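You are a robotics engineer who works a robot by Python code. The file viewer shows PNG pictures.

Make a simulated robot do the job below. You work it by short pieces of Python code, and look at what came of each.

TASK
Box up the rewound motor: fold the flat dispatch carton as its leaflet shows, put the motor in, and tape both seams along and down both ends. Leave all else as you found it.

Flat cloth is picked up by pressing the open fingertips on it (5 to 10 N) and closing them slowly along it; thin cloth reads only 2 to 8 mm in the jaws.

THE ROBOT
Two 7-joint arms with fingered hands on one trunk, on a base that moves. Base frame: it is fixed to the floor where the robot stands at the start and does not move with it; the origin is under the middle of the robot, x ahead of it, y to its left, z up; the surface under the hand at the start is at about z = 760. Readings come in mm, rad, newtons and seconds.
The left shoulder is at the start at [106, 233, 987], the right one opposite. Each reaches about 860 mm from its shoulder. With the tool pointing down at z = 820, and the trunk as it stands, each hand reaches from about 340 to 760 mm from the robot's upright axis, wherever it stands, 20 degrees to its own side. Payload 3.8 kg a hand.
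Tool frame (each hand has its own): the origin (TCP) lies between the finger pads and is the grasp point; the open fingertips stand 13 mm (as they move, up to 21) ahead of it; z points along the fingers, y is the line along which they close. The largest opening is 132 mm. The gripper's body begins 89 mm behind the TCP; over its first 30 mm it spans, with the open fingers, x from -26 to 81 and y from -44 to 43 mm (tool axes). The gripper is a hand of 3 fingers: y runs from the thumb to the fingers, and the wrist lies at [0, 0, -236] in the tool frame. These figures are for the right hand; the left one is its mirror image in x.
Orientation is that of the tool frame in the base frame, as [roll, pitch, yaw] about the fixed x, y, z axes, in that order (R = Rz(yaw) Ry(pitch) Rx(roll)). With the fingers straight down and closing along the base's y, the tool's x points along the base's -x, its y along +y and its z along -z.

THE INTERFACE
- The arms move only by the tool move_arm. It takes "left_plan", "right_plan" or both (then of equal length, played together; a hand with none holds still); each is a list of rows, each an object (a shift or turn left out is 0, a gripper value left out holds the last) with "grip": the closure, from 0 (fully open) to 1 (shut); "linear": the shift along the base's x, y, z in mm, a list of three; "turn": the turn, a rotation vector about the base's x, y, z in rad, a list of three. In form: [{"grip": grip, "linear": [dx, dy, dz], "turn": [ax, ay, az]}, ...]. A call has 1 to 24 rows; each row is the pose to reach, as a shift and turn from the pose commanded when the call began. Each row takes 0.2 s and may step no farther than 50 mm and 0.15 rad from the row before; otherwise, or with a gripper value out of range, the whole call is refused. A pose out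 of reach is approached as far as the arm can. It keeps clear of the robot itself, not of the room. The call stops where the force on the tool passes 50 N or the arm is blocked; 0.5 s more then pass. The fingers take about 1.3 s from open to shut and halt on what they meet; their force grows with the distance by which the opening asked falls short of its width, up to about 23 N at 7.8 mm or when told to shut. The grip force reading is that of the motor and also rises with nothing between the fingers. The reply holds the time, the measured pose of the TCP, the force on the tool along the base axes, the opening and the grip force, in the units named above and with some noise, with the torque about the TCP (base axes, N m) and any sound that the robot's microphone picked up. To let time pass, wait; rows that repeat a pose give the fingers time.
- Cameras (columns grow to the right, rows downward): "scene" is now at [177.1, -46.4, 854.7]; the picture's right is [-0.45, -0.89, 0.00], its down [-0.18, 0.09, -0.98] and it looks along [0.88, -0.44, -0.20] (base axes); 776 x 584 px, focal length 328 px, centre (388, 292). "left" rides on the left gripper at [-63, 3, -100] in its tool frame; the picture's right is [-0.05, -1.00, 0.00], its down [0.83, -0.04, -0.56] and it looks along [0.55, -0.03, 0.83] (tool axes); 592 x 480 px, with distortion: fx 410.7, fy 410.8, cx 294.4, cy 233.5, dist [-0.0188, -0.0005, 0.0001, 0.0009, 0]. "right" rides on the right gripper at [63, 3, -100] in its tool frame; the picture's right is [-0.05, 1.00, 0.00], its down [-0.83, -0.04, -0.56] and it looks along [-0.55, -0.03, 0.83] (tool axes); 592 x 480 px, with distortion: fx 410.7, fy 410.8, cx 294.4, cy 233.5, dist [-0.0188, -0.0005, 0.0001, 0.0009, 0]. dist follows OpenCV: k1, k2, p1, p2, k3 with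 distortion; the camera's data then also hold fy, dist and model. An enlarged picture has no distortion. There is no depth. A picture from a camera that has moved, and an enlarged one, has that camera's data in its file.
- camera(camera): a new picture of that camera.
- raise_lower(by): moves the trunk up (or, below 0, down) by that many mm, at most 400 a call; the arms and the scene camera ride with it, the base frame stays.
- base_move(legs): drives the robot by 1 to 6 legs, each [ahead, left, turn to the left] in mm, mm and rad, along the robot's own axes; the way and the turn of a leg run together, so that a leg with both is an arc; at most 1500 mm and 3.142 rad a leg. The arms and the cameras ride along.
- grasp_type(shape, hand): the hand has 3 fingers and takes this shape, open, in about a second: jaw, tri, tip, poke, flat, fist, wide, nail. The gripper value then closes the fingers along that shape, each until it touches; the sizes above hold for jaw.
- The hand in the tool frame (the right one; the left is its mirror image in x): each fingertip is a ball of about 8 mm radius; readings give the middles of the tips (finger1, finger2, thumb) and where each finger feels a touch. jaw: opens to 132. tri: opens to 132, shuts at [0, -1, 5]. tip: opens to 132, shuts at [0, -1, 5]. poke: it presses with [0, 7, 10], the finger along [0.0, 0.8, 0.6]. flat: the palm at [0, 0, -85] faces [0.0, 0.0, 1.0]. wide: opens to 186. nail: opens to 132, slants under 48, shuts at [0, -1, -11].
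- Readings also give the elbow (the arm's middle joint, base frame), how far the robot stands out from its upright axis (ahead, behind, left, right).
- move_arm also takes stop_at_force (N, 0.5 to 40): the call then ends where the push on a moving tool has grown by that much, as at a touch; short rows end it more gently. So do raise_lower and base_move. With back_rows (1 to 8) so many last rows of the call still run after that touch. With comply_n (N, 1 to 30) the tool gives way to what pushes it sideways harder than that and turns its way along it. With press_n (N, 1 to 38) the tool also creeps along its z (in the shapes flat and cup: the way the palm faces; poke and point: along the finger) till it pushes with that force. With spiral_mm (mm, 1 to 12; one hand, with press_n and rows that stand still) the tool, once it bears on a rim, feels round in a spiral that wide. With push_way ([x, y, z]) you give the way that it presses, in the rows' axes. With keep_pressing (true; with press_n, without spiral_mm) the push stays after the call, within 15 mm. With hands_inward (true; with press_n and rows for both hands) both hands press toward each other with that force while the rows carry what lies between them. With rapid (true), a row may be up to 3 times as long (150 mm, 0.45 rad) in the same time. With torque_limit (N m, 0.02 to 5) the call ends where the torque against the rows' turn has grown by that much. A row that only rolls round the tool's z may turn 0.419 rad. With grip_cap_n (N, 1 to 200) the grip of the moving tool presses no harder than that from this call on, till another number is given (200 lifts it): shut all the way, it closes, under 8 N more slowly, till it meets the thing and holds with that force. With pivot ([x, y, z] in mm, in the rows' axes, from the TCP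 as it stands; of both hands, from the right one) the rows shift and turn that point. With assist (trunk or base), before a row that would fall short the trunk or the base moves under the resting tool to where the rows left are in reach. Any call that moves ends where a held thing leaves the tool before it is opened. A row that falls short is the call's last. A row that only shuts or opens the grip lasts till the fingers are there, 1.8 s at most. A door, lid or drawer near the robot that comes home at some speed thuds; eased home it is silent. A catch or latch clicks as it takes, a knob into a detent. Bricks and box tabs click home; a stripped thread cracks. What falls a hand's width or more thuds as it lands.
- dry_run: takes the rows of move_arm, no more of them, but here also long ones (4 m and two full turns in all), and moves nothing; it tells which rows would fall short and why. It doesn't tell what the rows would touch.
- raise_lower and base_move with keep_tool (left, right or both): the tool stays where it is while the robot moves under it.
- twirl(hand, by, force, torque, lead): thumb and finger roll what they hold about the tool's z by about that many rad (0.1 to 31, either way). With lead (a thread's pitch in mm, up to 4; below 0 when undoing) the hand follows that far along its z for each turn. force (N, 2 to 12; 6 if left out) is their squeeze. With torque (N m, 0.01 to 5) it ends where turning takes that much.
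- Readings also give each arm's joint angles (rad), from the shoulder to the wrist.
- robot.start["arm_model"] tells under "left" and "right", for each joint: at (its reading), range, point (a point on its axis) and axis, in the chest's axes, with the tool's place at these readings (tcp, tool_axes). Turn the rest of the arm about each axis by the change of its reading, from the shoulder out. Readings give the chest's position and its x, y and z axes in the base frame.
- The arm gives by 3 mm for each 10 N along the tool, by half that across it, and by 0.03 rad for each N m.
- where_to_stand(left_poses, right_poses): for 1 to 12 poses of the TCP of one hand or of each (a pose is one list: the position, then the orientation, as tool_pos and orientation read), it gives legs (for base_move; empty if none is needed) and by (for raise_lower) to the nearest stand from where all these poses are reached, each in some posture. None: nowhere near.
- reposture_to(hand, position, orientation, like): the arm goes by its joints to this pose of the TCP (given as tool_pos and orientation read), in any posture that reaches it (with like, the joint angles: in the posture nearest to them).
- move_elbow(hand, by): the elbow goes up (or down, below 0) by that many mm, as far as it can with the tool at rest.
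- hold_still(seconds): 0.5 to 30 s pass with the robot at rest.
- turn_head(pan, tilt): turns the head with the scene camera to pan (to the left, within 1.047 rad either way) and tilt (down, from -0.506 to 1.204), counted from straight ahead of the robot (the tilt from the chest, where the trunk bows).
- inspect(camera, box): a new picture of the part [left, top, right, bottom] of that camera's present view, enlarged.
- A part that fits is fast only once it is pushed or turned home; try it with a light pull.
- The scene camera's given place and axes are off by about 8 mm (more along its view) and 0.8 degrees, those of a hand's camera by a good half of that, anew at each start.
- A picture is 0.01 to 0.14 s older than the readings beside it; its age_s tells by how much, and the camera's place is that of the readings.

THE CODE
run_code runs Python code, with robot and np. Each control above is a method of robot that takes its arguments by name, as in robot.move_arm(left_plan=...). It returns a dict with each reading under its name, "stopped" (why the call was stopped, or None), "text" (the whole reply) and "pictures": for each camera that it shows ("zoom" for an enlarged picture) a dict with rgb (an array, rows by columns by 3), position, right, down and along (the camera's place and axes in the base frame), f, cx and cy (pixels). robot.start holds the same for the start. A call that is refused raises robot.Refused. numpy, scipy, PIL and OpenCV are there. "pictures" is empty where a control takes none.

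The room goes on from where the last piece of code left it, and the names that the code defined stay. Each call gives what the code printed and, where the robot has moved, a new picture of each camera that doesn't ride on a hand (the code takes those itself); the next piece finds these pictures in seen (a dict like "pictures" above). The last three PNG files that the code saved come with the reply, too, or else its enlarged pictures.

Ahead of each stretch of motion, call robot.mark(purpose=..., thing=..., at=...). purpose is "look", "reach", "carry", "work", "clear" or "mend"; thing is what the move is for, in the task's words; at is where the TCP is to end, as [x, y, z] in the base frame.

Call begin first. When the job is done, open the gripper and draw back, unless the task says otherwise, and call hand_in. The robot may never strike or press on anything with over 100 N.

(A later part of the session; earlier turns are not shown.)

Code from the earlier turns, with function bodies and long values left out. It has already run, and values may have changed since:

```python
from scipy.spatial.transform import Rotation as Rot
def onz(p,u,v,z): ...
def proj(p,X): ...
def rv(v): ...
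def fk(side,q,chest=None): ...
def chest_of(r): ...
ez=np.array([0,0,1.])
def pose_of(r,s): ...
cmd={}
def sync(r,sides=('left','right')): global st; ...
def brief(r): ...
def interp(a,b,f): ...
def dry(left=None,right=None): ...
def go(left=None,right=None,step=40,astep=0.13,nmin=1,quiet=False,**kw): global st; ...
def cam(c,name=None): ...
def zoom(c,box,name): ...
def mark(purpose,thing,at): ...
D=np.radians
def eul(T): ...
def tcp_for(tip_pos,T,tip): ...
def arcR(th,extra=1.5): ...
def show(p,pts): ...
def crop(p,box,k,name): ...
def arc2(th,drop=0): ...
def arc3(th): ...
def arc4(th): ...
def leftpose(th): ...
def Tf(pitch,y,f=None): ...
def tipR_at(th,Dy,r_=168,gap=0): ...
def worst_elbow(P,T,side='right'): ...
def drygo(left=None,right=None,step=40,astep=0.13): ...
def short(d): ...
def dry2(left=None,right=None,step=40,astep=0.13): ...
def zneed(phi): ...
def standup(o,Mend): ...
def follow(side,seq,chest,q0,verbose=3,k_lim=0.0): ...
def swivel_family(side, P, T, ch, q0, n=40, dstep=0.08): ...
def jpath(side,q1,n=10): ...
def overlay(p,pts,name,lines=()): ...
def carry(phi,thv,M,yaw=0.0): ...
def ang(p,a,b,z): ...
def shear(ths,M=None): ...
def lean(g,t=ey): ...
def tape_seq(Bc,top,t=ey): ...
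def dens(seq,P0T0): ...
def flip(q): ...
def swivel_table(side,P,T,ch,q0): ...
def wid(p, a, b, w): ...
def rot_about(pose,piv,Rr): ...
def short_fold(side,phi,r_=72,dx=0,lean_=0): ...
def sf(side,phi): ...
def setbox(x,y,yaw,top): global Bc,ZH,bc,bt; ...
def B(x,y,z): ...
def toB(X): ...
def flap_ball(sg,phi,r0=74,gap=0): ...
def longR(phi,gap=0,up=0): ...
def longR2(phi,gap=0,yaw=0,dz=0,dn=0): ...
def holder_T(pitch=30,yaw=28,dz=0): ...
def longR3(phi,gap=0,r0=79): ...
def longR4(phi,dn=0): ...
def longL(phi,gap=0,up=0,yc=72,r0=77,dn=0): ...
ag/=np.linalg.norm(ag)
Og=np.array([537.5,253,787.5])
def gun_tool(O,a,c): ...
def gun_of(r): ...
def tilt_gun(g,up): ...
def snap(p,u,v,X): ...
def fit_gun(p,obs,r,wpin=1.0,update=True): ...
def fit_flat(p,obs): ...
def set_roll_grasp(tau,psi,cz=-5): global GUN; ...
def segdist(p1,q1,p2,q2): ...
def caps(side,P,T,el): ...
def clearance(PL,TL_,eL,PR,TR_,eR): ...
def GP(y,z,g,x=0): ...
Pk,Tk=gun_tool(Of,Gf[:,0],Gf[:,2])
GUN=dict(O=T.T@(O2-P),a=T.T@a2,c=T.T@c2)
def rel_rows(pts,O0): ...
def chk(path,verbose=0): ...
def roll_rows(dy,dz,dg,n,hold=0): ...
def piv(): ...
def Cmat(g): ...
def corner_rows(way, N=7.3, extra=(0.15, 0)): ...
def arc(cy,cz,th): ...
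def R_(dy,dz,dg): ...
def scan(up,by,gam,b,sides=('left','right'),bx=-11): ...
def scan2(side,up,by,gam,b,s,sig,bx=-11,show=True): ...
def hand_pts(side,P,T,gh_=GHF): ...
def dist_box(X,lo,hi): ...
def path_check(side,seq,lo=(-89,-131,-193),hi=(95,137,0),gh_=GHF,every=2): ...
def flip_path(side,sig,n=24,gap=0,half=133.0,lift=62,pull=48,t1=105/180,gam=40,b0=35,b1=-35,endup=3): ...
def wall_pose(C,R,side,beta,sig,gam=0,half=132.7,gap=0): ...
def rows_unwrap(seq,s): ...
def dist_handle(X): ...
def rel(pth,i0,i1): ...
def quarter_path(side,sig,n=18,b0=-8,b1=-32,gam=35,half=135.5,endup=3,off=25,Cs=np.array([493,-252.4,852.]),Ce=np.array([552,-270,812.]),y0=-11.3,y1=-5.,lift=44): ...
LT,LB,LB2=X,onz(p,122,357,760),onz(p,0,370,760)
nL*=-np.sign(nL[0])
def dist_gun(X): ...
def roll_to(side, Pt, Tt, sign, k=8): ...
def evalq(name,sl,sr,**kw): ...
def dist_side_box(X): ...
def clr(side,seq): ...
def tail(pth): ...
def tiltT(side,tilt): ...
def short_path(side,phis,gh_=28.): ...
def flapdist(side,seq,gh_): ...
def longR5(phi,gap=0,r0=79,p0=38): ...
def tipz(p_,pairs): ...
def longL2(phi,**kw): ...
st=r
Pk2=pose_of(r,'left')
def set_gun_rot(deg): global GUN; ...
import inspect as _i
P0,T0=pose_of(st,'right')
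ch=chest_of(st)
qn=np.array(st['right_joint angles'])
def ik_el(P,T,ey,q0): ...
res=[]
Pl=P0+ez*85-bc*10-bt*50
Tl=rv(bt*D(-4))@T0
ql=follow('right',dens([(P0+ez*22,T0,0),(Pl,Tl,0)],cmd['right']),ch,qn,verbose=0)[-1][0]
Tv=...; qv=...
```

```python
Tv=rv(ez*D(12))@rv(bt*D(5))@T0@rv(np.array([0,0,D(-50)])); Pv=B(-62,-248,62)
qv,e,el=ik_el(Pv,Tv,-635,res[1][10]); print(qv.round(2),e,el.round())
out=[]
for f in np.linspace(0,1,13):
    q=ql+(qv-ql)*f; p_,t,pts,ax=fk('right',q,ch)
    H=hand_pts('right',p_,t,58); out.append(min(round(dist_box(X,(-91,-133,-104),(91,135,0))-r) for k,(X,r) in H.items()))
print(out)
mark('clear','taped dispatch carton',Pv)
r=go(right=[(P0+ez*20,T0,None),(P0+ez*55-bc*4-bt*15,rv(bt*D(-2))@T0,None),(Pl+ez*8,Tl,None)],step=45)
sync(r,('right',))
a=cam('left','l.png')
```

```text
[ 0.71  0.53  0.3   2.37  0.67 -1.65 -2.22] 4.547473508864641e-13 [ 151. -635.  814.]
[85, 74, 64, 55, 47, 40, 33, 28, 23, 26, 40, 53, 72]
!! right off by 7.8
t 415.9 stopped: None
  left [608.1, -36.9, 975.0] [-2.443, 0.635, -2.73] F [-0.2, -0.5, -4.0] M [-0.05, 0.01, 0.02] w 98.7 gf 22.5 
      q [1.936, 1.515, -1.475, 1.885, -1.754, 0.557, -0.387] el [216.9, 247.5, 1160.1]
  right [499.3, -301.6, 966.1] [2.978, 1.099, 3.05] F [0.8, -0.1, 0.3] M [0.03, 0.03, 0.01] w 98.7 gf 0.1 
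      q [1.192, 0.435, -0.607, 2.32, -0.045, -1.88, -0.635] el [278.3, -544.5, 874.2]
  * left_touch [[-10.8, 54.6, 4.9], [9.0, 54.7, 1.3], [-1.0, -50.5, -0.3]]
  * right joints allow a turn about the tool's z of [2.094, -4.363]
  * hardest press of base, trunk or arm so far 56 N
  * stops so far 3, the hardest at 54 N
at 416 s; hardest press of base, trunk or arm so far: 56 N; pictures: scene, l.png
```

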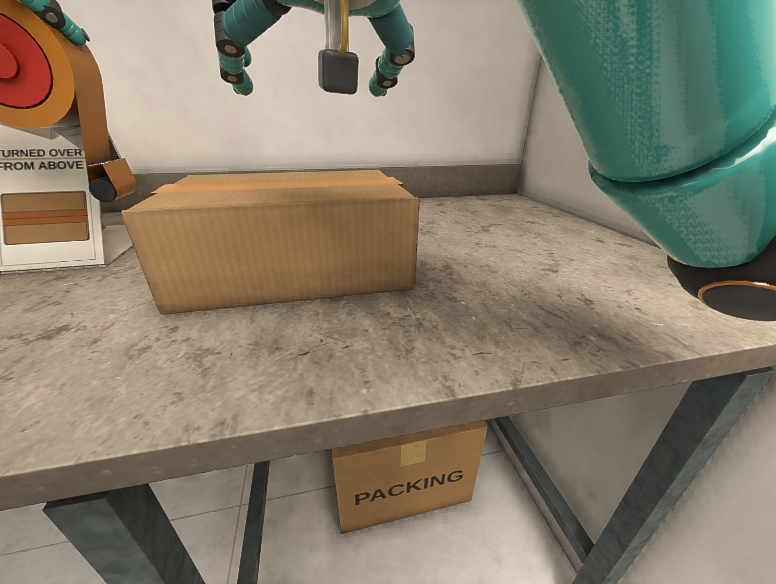

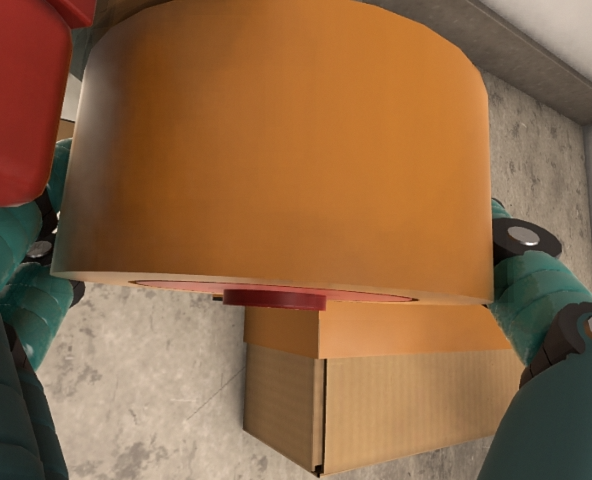

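```python
try:
    r=robot.reposture_to(hand='right',position=[float(x) for x in Pv],orientation=[float(x) for x in Rot.from_matrix(Tv).as_euler('xyz')],like=[float(x) for x in qv])
    sync(r,('right',)); brief(r)
    a=cam('right','r.png')
    z=zoom('right',(300,20,592,280),'z.png')
except robot.Refused as e: print('REF',e)
```

```text
t 418.5 stopped: stopped (right hand): the arm was blocked (forearm on something outside); the commanded pose is now the measured one
  left [608.0, -38.4, 977.4] [-2.443, 0.635, -2.73] F [0.3, -0.8, -4.4] M [-0.06, 0.03, 0.01] w 98.7 gf 23.2 
      q [1.937, 1.513, -1.473, 1.885, -1.756, 0.56, -0.386] el [218.6, 247.8, 1161.5]
  right [510.7, -472.6, 912.6] [-2.485, 0.778, -2.057] F [0.3, 0.4, 0.0] M [0.04, -0.02, 0.0] w 98.7 gf 0.0 
      q [0.744, 0.894, -0.087, 2.349, 0.592, -1.401, -1.531] el [161.3, -718.2, 883.1]
  * left_touch [[-10.8, 54.2, 5.0], [9.5, 54.0, 1.9], [-1.7, -51.6, -0.2]]
  * the right forearm leant on something, up to 46 N 
  * hardest press of base, trunk or arm so far 56 N
  * stops so far 4, the hardest at 54 N
  * stopped (right hand) the arm was blocked (forearm on something outside); the commanded pose is now the measured one
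at 418 s; hardest press of base, trunk or arm so far: 56 N; pictures: scene, r.png, z.png
```

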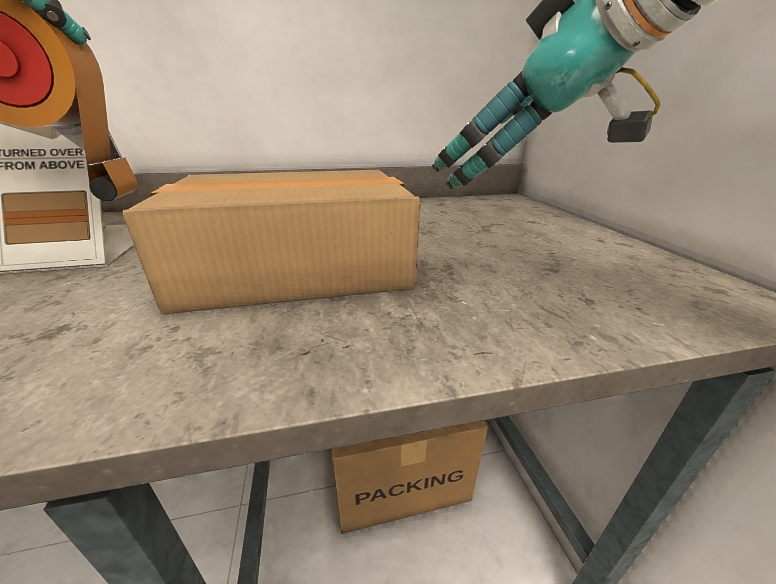

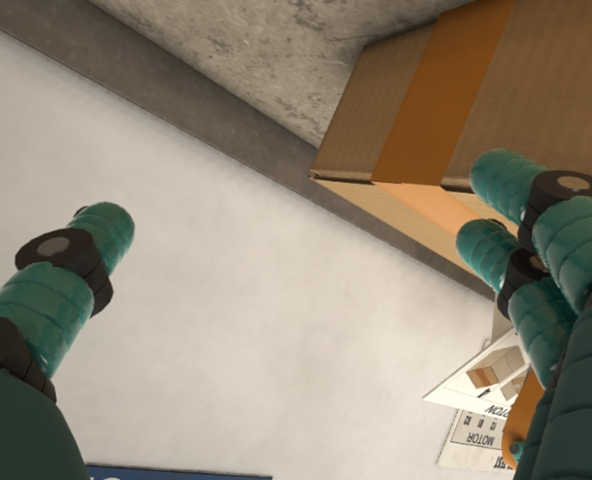

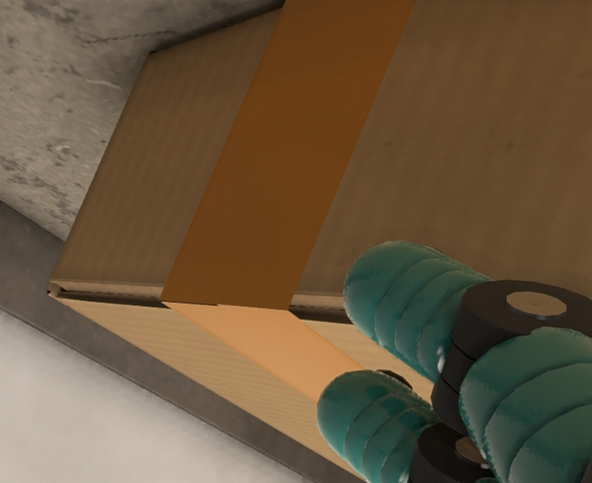

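```python
z=zoom('right',(370,0,530,190),'z.png')
im=z['rgb'].astype(float); m=np.median(im.reshape(-1,3),0)
from PIL import Image
g=im[...,0]; lo,hi=np.percentile(g,[5,90]); Image.fromarray(np.clip((im-lo*0.5)/(hi-lo*0.5)*220,0,255).astype(np.uint8)).save('z2.png')
```

```text
at 418 s; hardest press of base, trunk or arm so far: 56 N; pictures: z.png, z2.png
```

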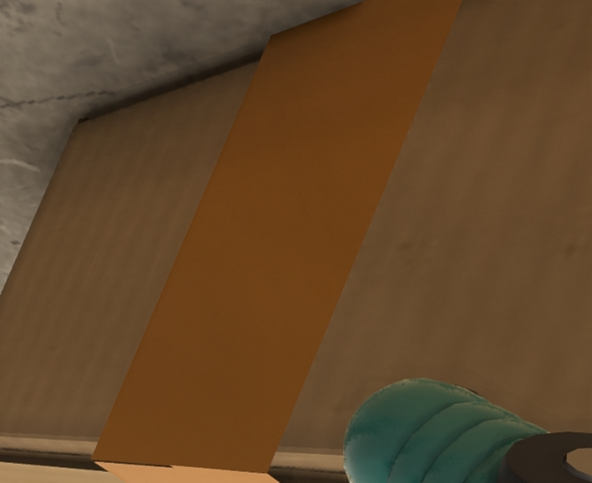

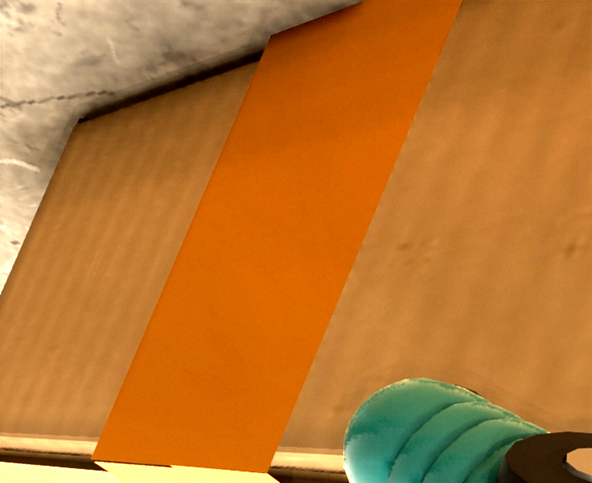

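```python
mark('mend','right elbow off the side wall',pose_of(st,'right')[0])
r=robot.move_elbow(hand='right',by=-65); sync(r); brief(r)
Pd,Td=gun_tool(Og,ag,-ez); print(Pd,Pk2,Rot.from_matrix(Td@Tk.T).magnitude())
print(cmd['left'],gun_of(st))
```

```text
t 419.7 stopped: None
  left [607.9, -38.6, 977.4] [-2.444, 0.636, -2.73] F [-0.1, -0.6, -3.4] M [-0.09, 0.02, -0.01] w 98.7 gf 22.4 
      q [1.937, 1.513, -1.473, 1.885, -1.754, 0.562, -0.386] el [218.6, 247.8, 1161.5]
  right [510.8, -472.7, 912.5] [-2.485, 0.778, -2.057] F [-0.2, 0.3, 0.9] M [-0.01, -0.01, -0.01] w 98.7 gf 0.0 
      q [0.744, 0.557, 0.087, 2.349, 0.496, -1.59, -1.838] el [166.9, -633.8, 820.1]
  * left_touch [[-11.3, 55.3, 4.7], [10.0, 53.8, 2.1], [-0.9, -51.0, -0.1]]
  * hardest press of base, trunk or arm so far 56 N
  * stops so far 4, the hardest at 54 N
[474.79 145.77 790.4 ] (array([477.8, 147.2, 792.6]), array([[ 0.1 ,  0.99,  0.11],
       [ 0.63, -0.15,  0.76],
       [ 0.77, -0.  , -0.64]])) 0.06386041800654625
(array([607.9, -38.6, 977.4]), array([[-0.74,  0.04,  0.67],
       [-0.32,  0.86, -0.41],
       [-0.59, -0.52, -0.62]])) (array([610.13, -69.92, 857.18]), array([0.03, 0.72, 0.69]), array([ 1.  , -0.05,  0.01]))
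at 420 s; hardest press of base, trunk or arm so far: 56 N; pictures: scene
```

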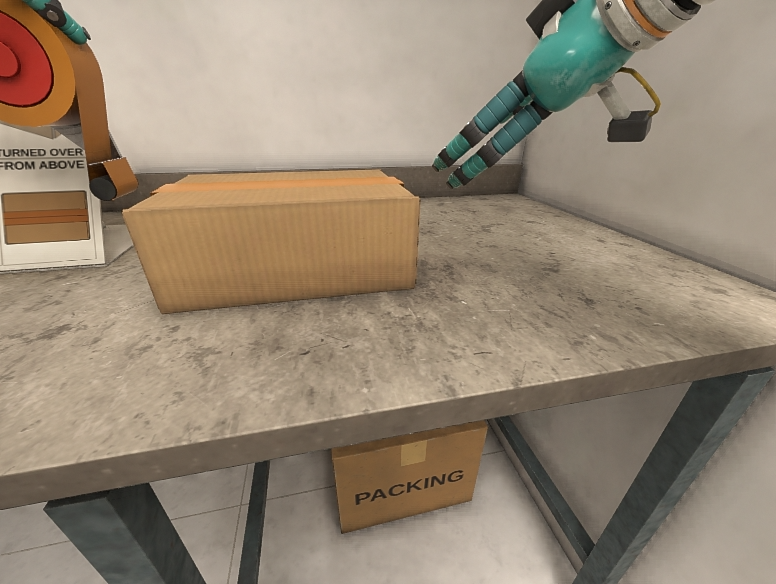

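```python
PL,TL=cmd['left']
def gun_pts(P,T):
    O=P+T@GUN['O']; a=T@GUN['a']; c=T@GUN['c']; n=np.cross(c,a)
    L={'ro1':((0,0,24),16),'ro2':((0,0,-24),16),'bl1':((25,-25,24),12),'bl2':((25,-25,-24),12),'roll':((108,64,0),62),'h1':((170,32,0),25),'h2':((230,32,0),25),'h3':((280,32,0),25)}
    return {k:(O+a*v[0]+n*v[1]+c*v[2],r) for k,(v,r) in L.items()}
def gchk(path):
    S=dens(path,cmd['left'])
    fo=follow('left',S,chest_of(st),st['left_joint angles'],verbose=0)
    for i,(w,f) in enumerate(zip(S,fo)):
        H=gun_pts(*w[:2]); H.update(hand_pts('left',w[0],w[1],58))
        db=min((round(dist_box(X,(-91,-133,-104),(91,135,0))-r),k) for k,(X,r) in H.items())
        dl=min((round(np.hypot(max(0,(X-LB)@nL),max(0,-22-X[1]))-r),k) for k,(X,r) in H.items())
        dt=min((round(X[2]-r-760),k) for k,(X,r) in H.items())
        print(i,w[0].round(),'box',db,'leaf',dl,'tab',dt,f[0].round(2),f[1].round(),round(f[2],3))
Pd,Td=gun_tool(Og,ag,-ez)
Tm=lambda f: interp(cmd['left'],(Pd,Td),f)[1]
print(np.degrees(Rot.from_matrix(Td@cmd['left'][1].T).magnitude()))
path=[(np.array([555,-15,992.]),Tm(0.12),None),(np.array([485,70,975.]),Tm(0.55),None),(Pd+ez*90,Tm(0.95),None),(Pd+ez*22,Td,None)]
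gchk(path)
print(dry2(left=path)['text'][:400])
```

```text
146.8132760204792
0 [590. -31. 982.] box (58, 'ro1') leaf (51, 'bl1') tab (84, 'ro1') [ 1.97  1.55 -1.48  1.9  -1.61  0.63 -0.58] [ 209.  250. 1169.] 0.0
1 [573. -23. 987.] box (72, 'ro1') leaf (71, 'ro1') tab (86, 'ro1') [ 2.    1.58 -1.47  1.91 -1.5   0.71 -0.74] [ 199.  254. 1175.] 0.0
2 [555. -15. 992.] box (87, 'ro1') leaf (91, 'ro1') tab (90, 'ro1') [ 2.03  1.61 -1.46  1.92 -1.43  0.8  -0.87] [ 191.  258. 1179.] 0.0
3 [547.  -6. 990.] box (106, 'ro1') leaf (101, 'bl1') tab (87, 'ro1') [ 2.04  1.61 -1.46  1.89 -1.36  0.9  -1.01] [ 192.  256. 1181.] 0.0
4 [539.   4. 988.] box (120, 'roll') leaf (110, 'bl1') tab (86, 'ro1') [ 2.06  1.6  -1.45  1.86 -1.33  0.99 -1.14] [ 195.  254. 1183.] 0.0
5 [532.  13. 986.] box (125, 'roll') leaf (119, 'bl1') tab (85, 'ro1') [ 2.08  1.58 -1.45  1.83 -1.31  1.09 -1.25] [ 198.  252. 1185.] 0.0
6 [524.  23. 984.] box (130, 'roll') leaf (127, 'bl1') tab (85, 'ro1') [ 2.09  1.57 -1.46  1.81 -1.3   1.18 -1.35] [ 202.  249. 1187.] 0.0
7 [516.  32. 983.] box (136, 'roll') leaf (135, 'bl1') tab (87, 'ro1') [ 2.11  1.55 -1.46  1.79 -1.31  1.27 -1.44] [ 206.  246. 1189.] 0.0
8 [508.  42. 981.] box (142, 'roll') leaf (142, 'bl1') tab (89, 'ro1') [ 2.13  1.54 -1.47  1.78 -1.32  1.35 -1.52] [ 210.  242. 1191.] 0.0
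9 [501.  51. 979.] box (148, 'roll') leaf (149, 'bl1') tab (92, 'ro1') [ 2.14  1.52 -1.48  1.77 -1.34  1.42 -1.6 ] [ 214.  239. 1193.] 0.0
10 [493.  61. 977.] box (154, 'roll') leaf (156, 'bl1') tab (95, 'ro1') [ 2.15  1.51 -1.49  1.78 -1.37  1.49 -1.67] [ 217.  236. 1194.] 0.0
11 [485.  70. 975.] box (161, 'roll') leaf (162, 'bl1') tab (100, 'ro1') [ 2.17  1.5  -1.51  1.79 -1.4   1.55 -1.74] [ 220.  234. 1196.] 0.0
12 [484.  79. 963.] box (163, 'roll') leaf (157, 'bl1') tab (95, 'ro1') [ 2.16  1.47 -1.53  1.79 -1.45  1.59 -1.82] [ 227.  229. 1194.] 0.0
13 [482.  89. 951.] box (167, 'roll') leaf (151, 'bl1') tab (91, 'ro1') [ 2.15  1.45 -1.56  1.8  -1.51  1.62 -1.89] [ 234.  225. 1191.] 0.0
14 [481.  98. 940.] box (171, 'roll') leaf (145, 'bl1') tab (87, 'ro1') [ 2.14  1.42 -1.59  1.81 -1.57  1.65 -1.95] [ 241.  221. 1188.] 0.0
15 [480. 108. 928.] box (154, 'h3') leaf (139, 'bl1') tab (84, 'ro1') [ 2.13  1.4  -1.62  1.83 -1.64  1.67 -2.01] [ 246.  217. 1185.] 0.0
16 [479. 117. 916.] box (130, 'h3') leaf (132, 'bl1') tab (81, 'ro1') [ 2.11  1.38 -1.66  1.85 -1.71  1.69 -2.07] [ 252.  214. 1181.] 0.0
17 [477. 127. 904.] box (109, 'h3') leaf (125, 'bl1') tab (77, 'ro1') [ 2.1   1.36 -1.7   1.88 -1.78  1.7  -2.13] [ 257.  211. 1176.] 0.0
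18 [476. 136. 892.] box (92, 'h3') leaf (118, 'bl1') tab (68, 'roll') [ 2.08  1.34 -1.74  1.9  -1.86  1.71 -2.18] [ 261.  208. 1172.] 0.0
19 [475. 146. 880.] box (83, 'h3') leaf (111, 'bl1') tab (56, 'roll') [ 2.07  1.33 -1.79  1.93 -1.94  1.72 -2.22] [ 266.  206. 1166.] 0.0
20 [475. 146. 846.] box (75, 'h3') leaf (92, 'bl1') tab (22, 'roll') [ 2.01  1.27 -1.83  1.92 -2.02  1.7  -2.2 ] [ 277.  198. 1150.] 0.0
21 [475. 146. 812.] box (73, 'h3') leaf (73, 'bl1') tab (-12, 'roll') [ 1.95  1.22 -1.87  1.9  -2.09  1.67 -2.18] [ 289.  189. 1131.] 0.0
every row is in reach
left fingertips at the last pose, as now bent (base frame): [[531.0, 128.0, 801.0], [533.0, 145.0, 817.0], [420.0, 164.0, 809.0]]
at 420 s; hardest press of base, trunk or arm so far: 56 N; pictures: scene
```

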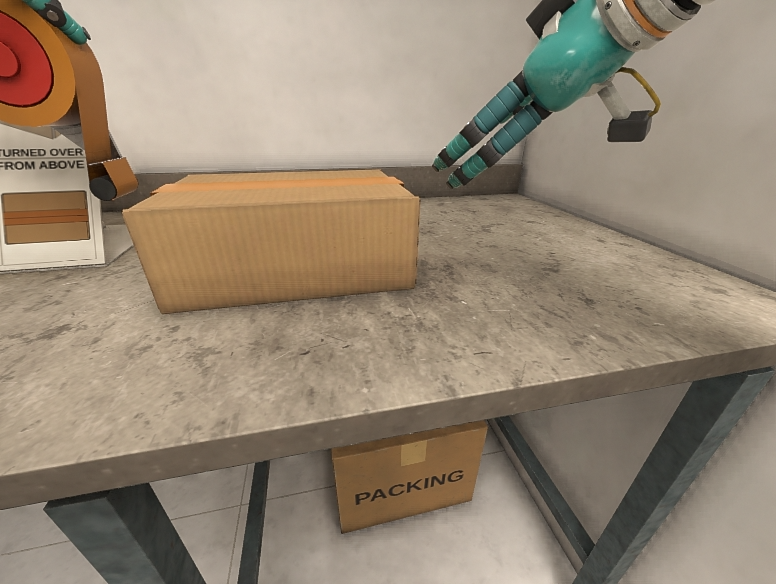

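```python
mark('carry','tape gun back to its place',Pd)
r=robot.turn_head(pan=0.6,tilt=0.45); st=r
s0=cam('scene','s0.png')
r=go(left=path)
print(gun_of(r))
```

```text
t 426.9 stopped: None
  left [474.7, 147.8, 811.6] [-3.138, -0.806, 1.332] F [-0.1, -0.3, -4.4] M [0.06, 0.05, 0.04] w 99.3 gf 23.0 
      q [1.925, 1.222, -1.838, 1.902, -2.089, 1.684, -2.182] el [290.4, 192.4, 1127.7]
  right [510.7, -472.5, 912.5] [-2.485, 0.777, -2.059] F [-0.3, 0.4, -0.3] M [0.01, -0.02, 0.04] w 98.7 gf 0.1 
      q [0.742, 0.557, 0.086, 2.347, 0.494, -1.587, -1.838] el [165.4, -633.6, 816.5]
  * left_touch [[-11.5, 53.4, 5.6], [9.3, 52.9, 1.9], [-0.7, -51.2, -0.7]]
  * left joints allow a turn about the tool's z of [0.873, -5.411]
  * hardest press of base, trunk or arm so far 56 N
  * stops so far 4, the hardest at 54 N
(array([537.01, 255.24, 807.95]), array([ 0.03, -1.  ,  0.  ]), array([-0., -0., -1.]))
at 427 s; hardest press of base, trunk or arm so far: 56 N; pictures: scene, s0.png
```

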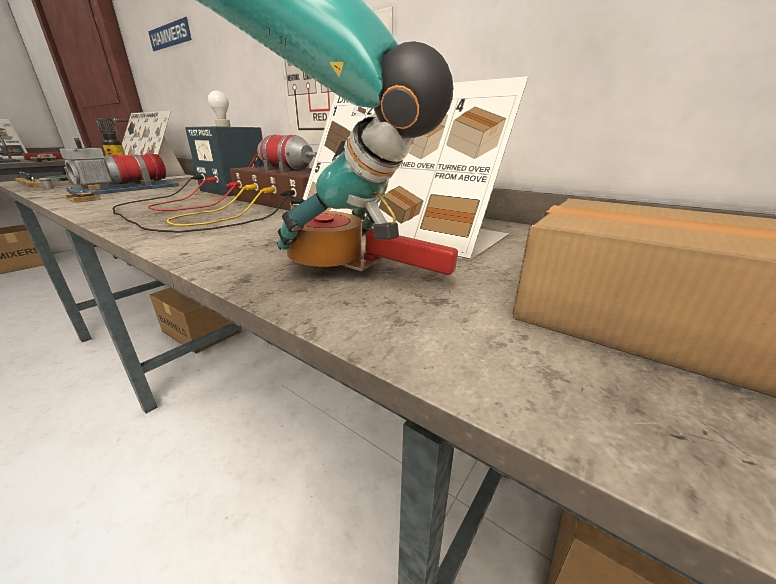

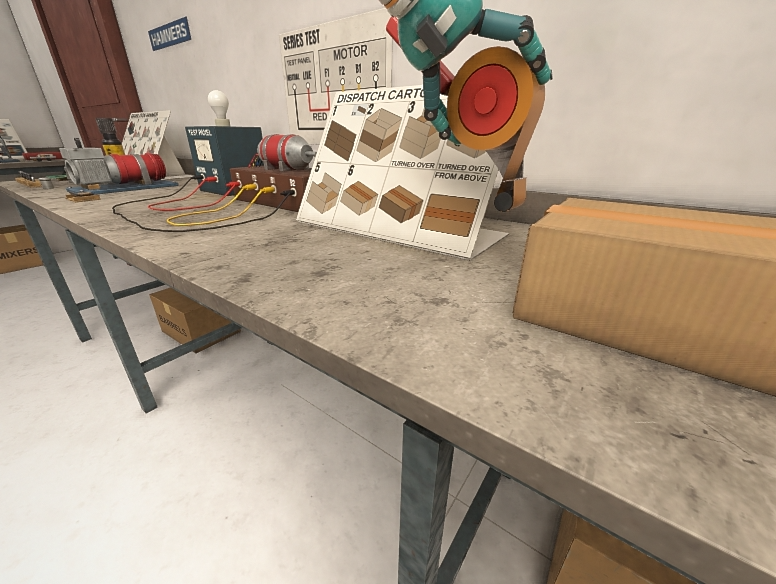

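```python
r=go(left=[(Pd-ez*6,Td,None)],step=3,stop_at_force=5.5)
print(gun_of(r))
```

```text
t 429.3 stopped: stopped in row 9 (left hand): the force on the tool changed by as much as was asked; the commanded pose now lies on the row's line, as far along as the tool got
  left [474.1, 146.2, 793.4] [3.13, -0.801, 1.348] F [0.1, 0.6, -0.7] M [-0.16, -0.1, -0.01] w 99.3 gf 22.5 
      q [1.89, 1.199, -1.843, 1.88, -2.114, 1.658, -2.155] el [292.5, 188.2, 1119.6]
  right [510.5, -472.6, 912.5] [-2.485, 0.777, -2.059] F [0.0, 0.8, 0.2] M [-0.01, 0.0, 0.01] w 98.7 gf 0.1 
      q [0.742, 0.557, 0.086, 2.347, 0.494, -1.587, -1.838] el [165.4, -633.6, 816.5]
  * left_touch [[-10.9, 55.0, 4.6], [10.4, 53.2, 1.6], [-0.9, -52.1, -1.0]]
  * left joints allow a turn about the tool's z of [0.873, -5.411]
  * hardest press of base, trunk or arm so far 56 N
  * stops so far 4, the hardest at 54 N
  * stopped in row 9 (left hand) the force on the tool changed by as much as was asked; the commanded pose now lies on the row's line, as far along as the tool got
(array([535.9 , 253.93, 789.53]), array([ 0.03, -1.  ,  0.01]), array([ 0.01, -0.01, -1.  ]))
at 429 s; hardest press of base, trunk or arm so far: 56 N; pictures: scene
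```

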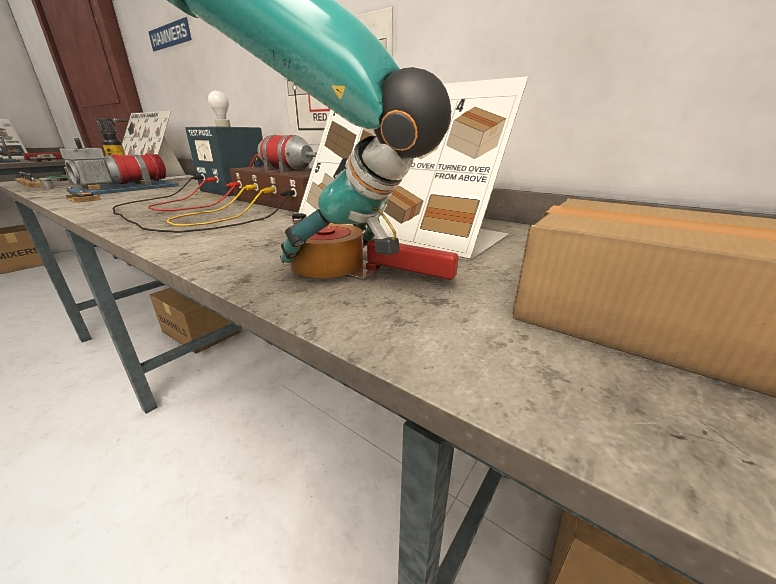

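```python
PL,TL=cmd['left']; PR,TR=cmd['right']
PLe=PL-TL[:,2]*75+ez*110
PRe=PR+ez*75-bc*12
print(follow('right',dens([(PRe,TR,0)],cmd['right']),chest_of(st),st['right_joint angles'],verbose=1)[-1][1])
mark('clear','tape gun',PLe)
r=go(left=[(PL-ez*1.0,TL,0.3),(PL-ez*1.5,TL,0.0),(PL-ez*1.5,TL,0.0)])
print(r['left_gripper_width'])
if r['left_gripper_width']>120:
    r=go(left=[(PL-TL[:,2]*60+ez*35,TL,0.0),(PLe,TL,0.0)],right=[(PR+ez*40-bc*6,TR,None),(PRe,TR,0.0)],step=30)
```

```text
right 0 [ 0.84  0.58  0.12  2.38  0.55 -1.71 -1.8 ] [ 191. -637.  837.] 
    right 1 [ 0.95  0.62  0.14  2.39  0.62 -1.82 -1.75] [ 221. -639.  861.] 
[ 220.96 -638.7   860.85]
t 431.0 stopped: None
  left [474.2, 145.5, 792.0] [-3.14, -0.81, 1.332] F [-0.8, 0.3, -0.8] M [-0.04, 0.01, 0.01] w 131.7 gf 0.0 
      q [1.888, 1.192, -1.848, 1.878, -2.119, 1.662, -2.157] el [293.4, 192.0, 1117.7]
  right [510.5, -472.6, 912.6] [-2.488, 0.776, -2.056] F [0.2, 0.6, -0.3] M [-0.03, 0.01, 0.03] w 98.7 gf 0.0 
      q [0.742, 0.557, 0.086, 2.347, 0.494, -1.587, -1.838] el [165.4, -633.6, 816.5]
  * left joints allow a turn about the tool's z of [0.873, -5.411]
  * hardest press of base, trunk or arm so far 56 N
  * stops so far 4, the hardest at 54 N
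131.7
t 432.7 stopped: None
  left [461.0, 94.8, 954.3] [-3.14, -0.81, 1.331] F [0.1, 0.0, -1.0] M [0.0, 0.0, 0.03] w 131.7 gf 0.1 
      q [2.403, 1.211, -1.984, 2.011, -1.756, 1.796, -2.206] el [274.6, 167.2, 1229.0]
  right [498.6, -472.1, 987.8] [-2.485, 0.776, -2.06] F [-0.9, 0.5, 0.2] M [0.01, -0.01, 0.0] w 131.7 gf 0.0 
      q [0.941, 0.675, 0.124, 2.402, 0.651, -1.799, -1.698] el [219.3, -653.7, 867.1]
  * left joints allow a turn about the tool's z of [0.698, -5.236]
  * right joints allow a turn about the tool's z of [5.061, -1.92]
  * hardest press of base, trunk or arm so far 56 N
  * stops so far 4, the hardest at 54 N
at 433 s; hardest press of base, trunk or arm so far: 56 N; pictures: scene
```

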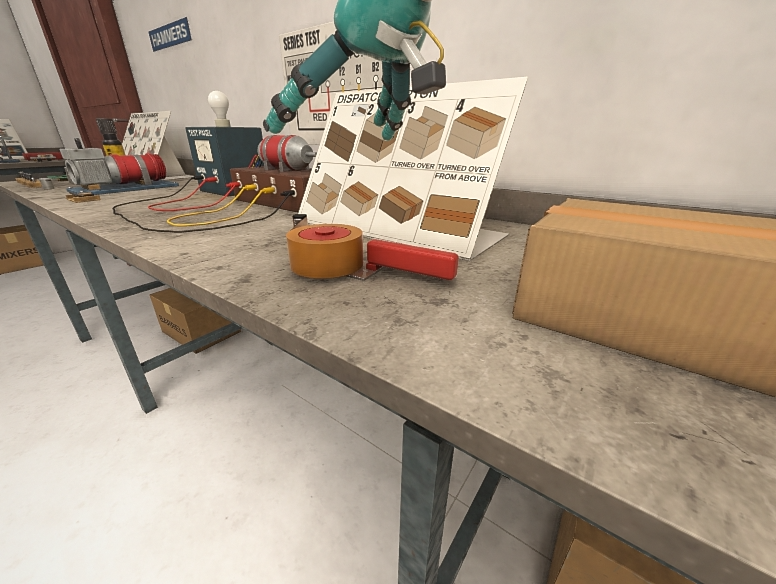

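```python
z1=zoom('scene',(280,70,540,290),'f1.png')
z2=zoom('scene',(490,150,776,400),'f2.png')
pr=cam('right'); pl=cam('left')
s=robot.start['pictures']
ims=[Image.fromarray(x).resize((592,480)) for x in (pl['rgb'],pr['rgb'],s['left']['rgb'] if 'left' in s else s['scene']['rgb'],s['scene']['rgb'])]
W=Image.new('RGB',(1184,960))
for i,m in enumerate(ims): W.paste(m,((i%2)*592,(i//2)*480))
W.save('f3.png')
```

```text
at 433 s; hardest press of base, trunk or arm so far: 56 N; pictures: f1.png, f2.png, f3.png
```

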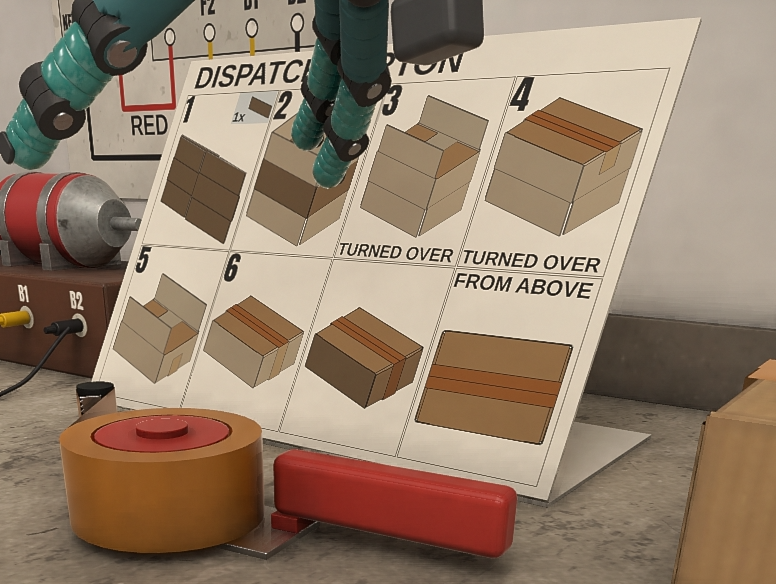

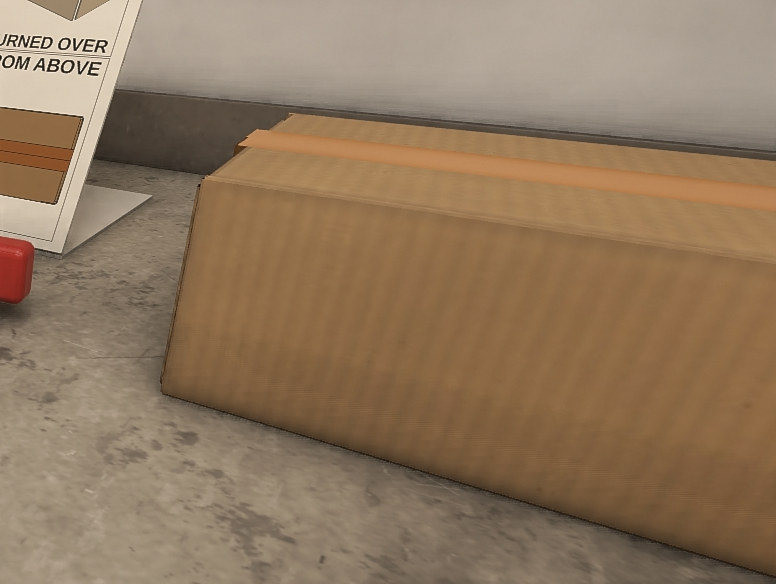

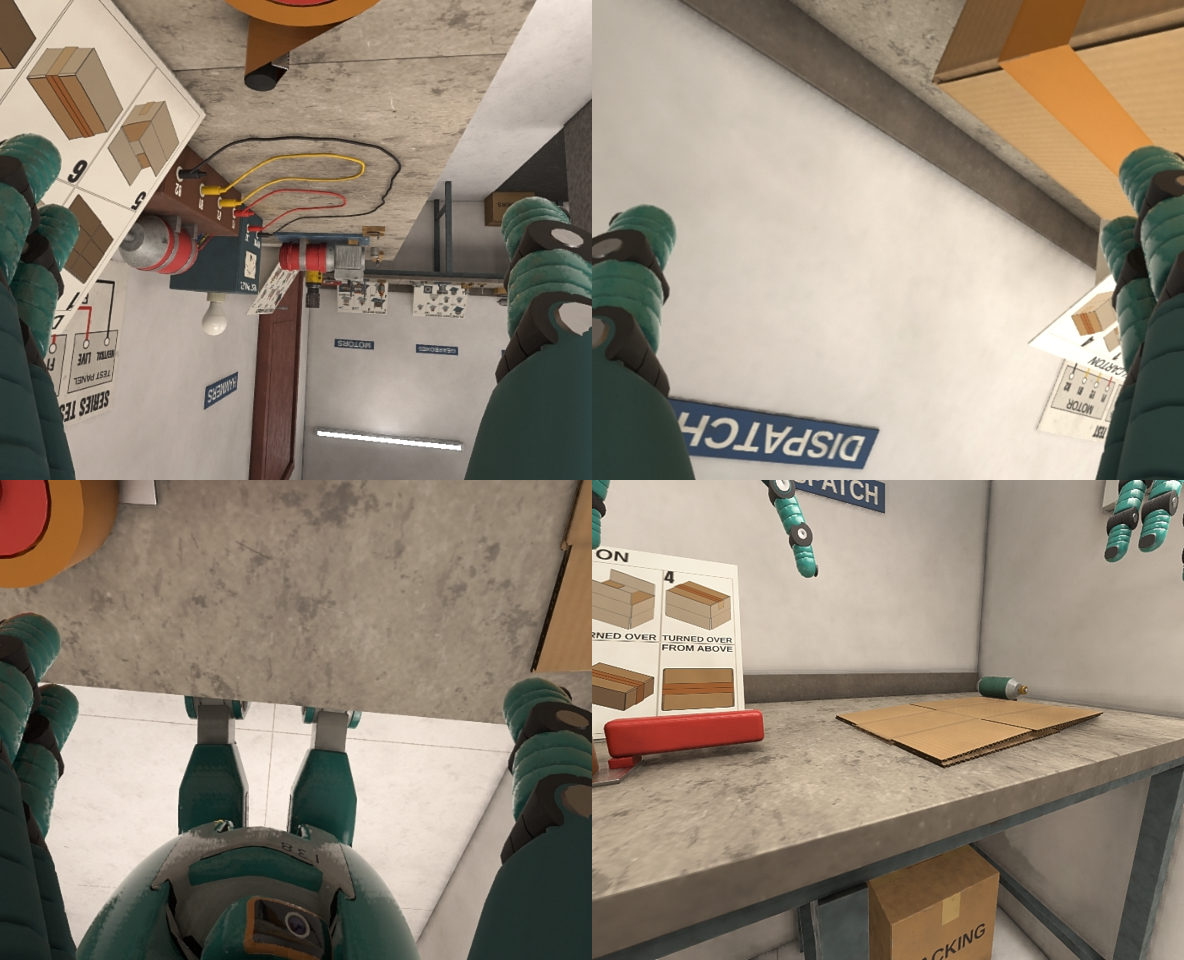

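```python
p=cam('scene')
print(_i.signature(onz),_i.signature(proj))
def ray(p,u,v): 
    d=np.array(p['along'])+np.array(p['right'])*(u-p['cx'])/p['f']+np.array(p['down'])*(v-p['cy'])/p['f']; return np.array(p['position']),d
def pj(p,X):
    v=X-np.array(p['position']); z=v@np.array(p['along']); return np.array([p['cx']+p['f']*(v@np.array(p['right']))/z,p['cy']+p['f']*(v@np.array(p['down']))/z])
o,d=ray(p,325,233); X=o+d*(815-o[2])/d[2]; print('roll centre now',X)
o,d=ray(p,452,278); X=o+d*(772-o[2])/d[2]; print('handle end low corner now',X,'in start picture at',pj(s['scene'],X),'seen at about (224,316)')
```

```text
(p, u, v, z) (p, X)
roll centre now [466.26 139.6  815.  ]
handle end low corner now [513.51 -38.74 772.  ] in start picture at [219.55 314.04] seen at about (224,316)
at 433 s; hardest press of base, trunk or arm so far: 56 N; pictures: none, as the robot has not moved
```

Request:
hand_in()

```text
Handed in.
```

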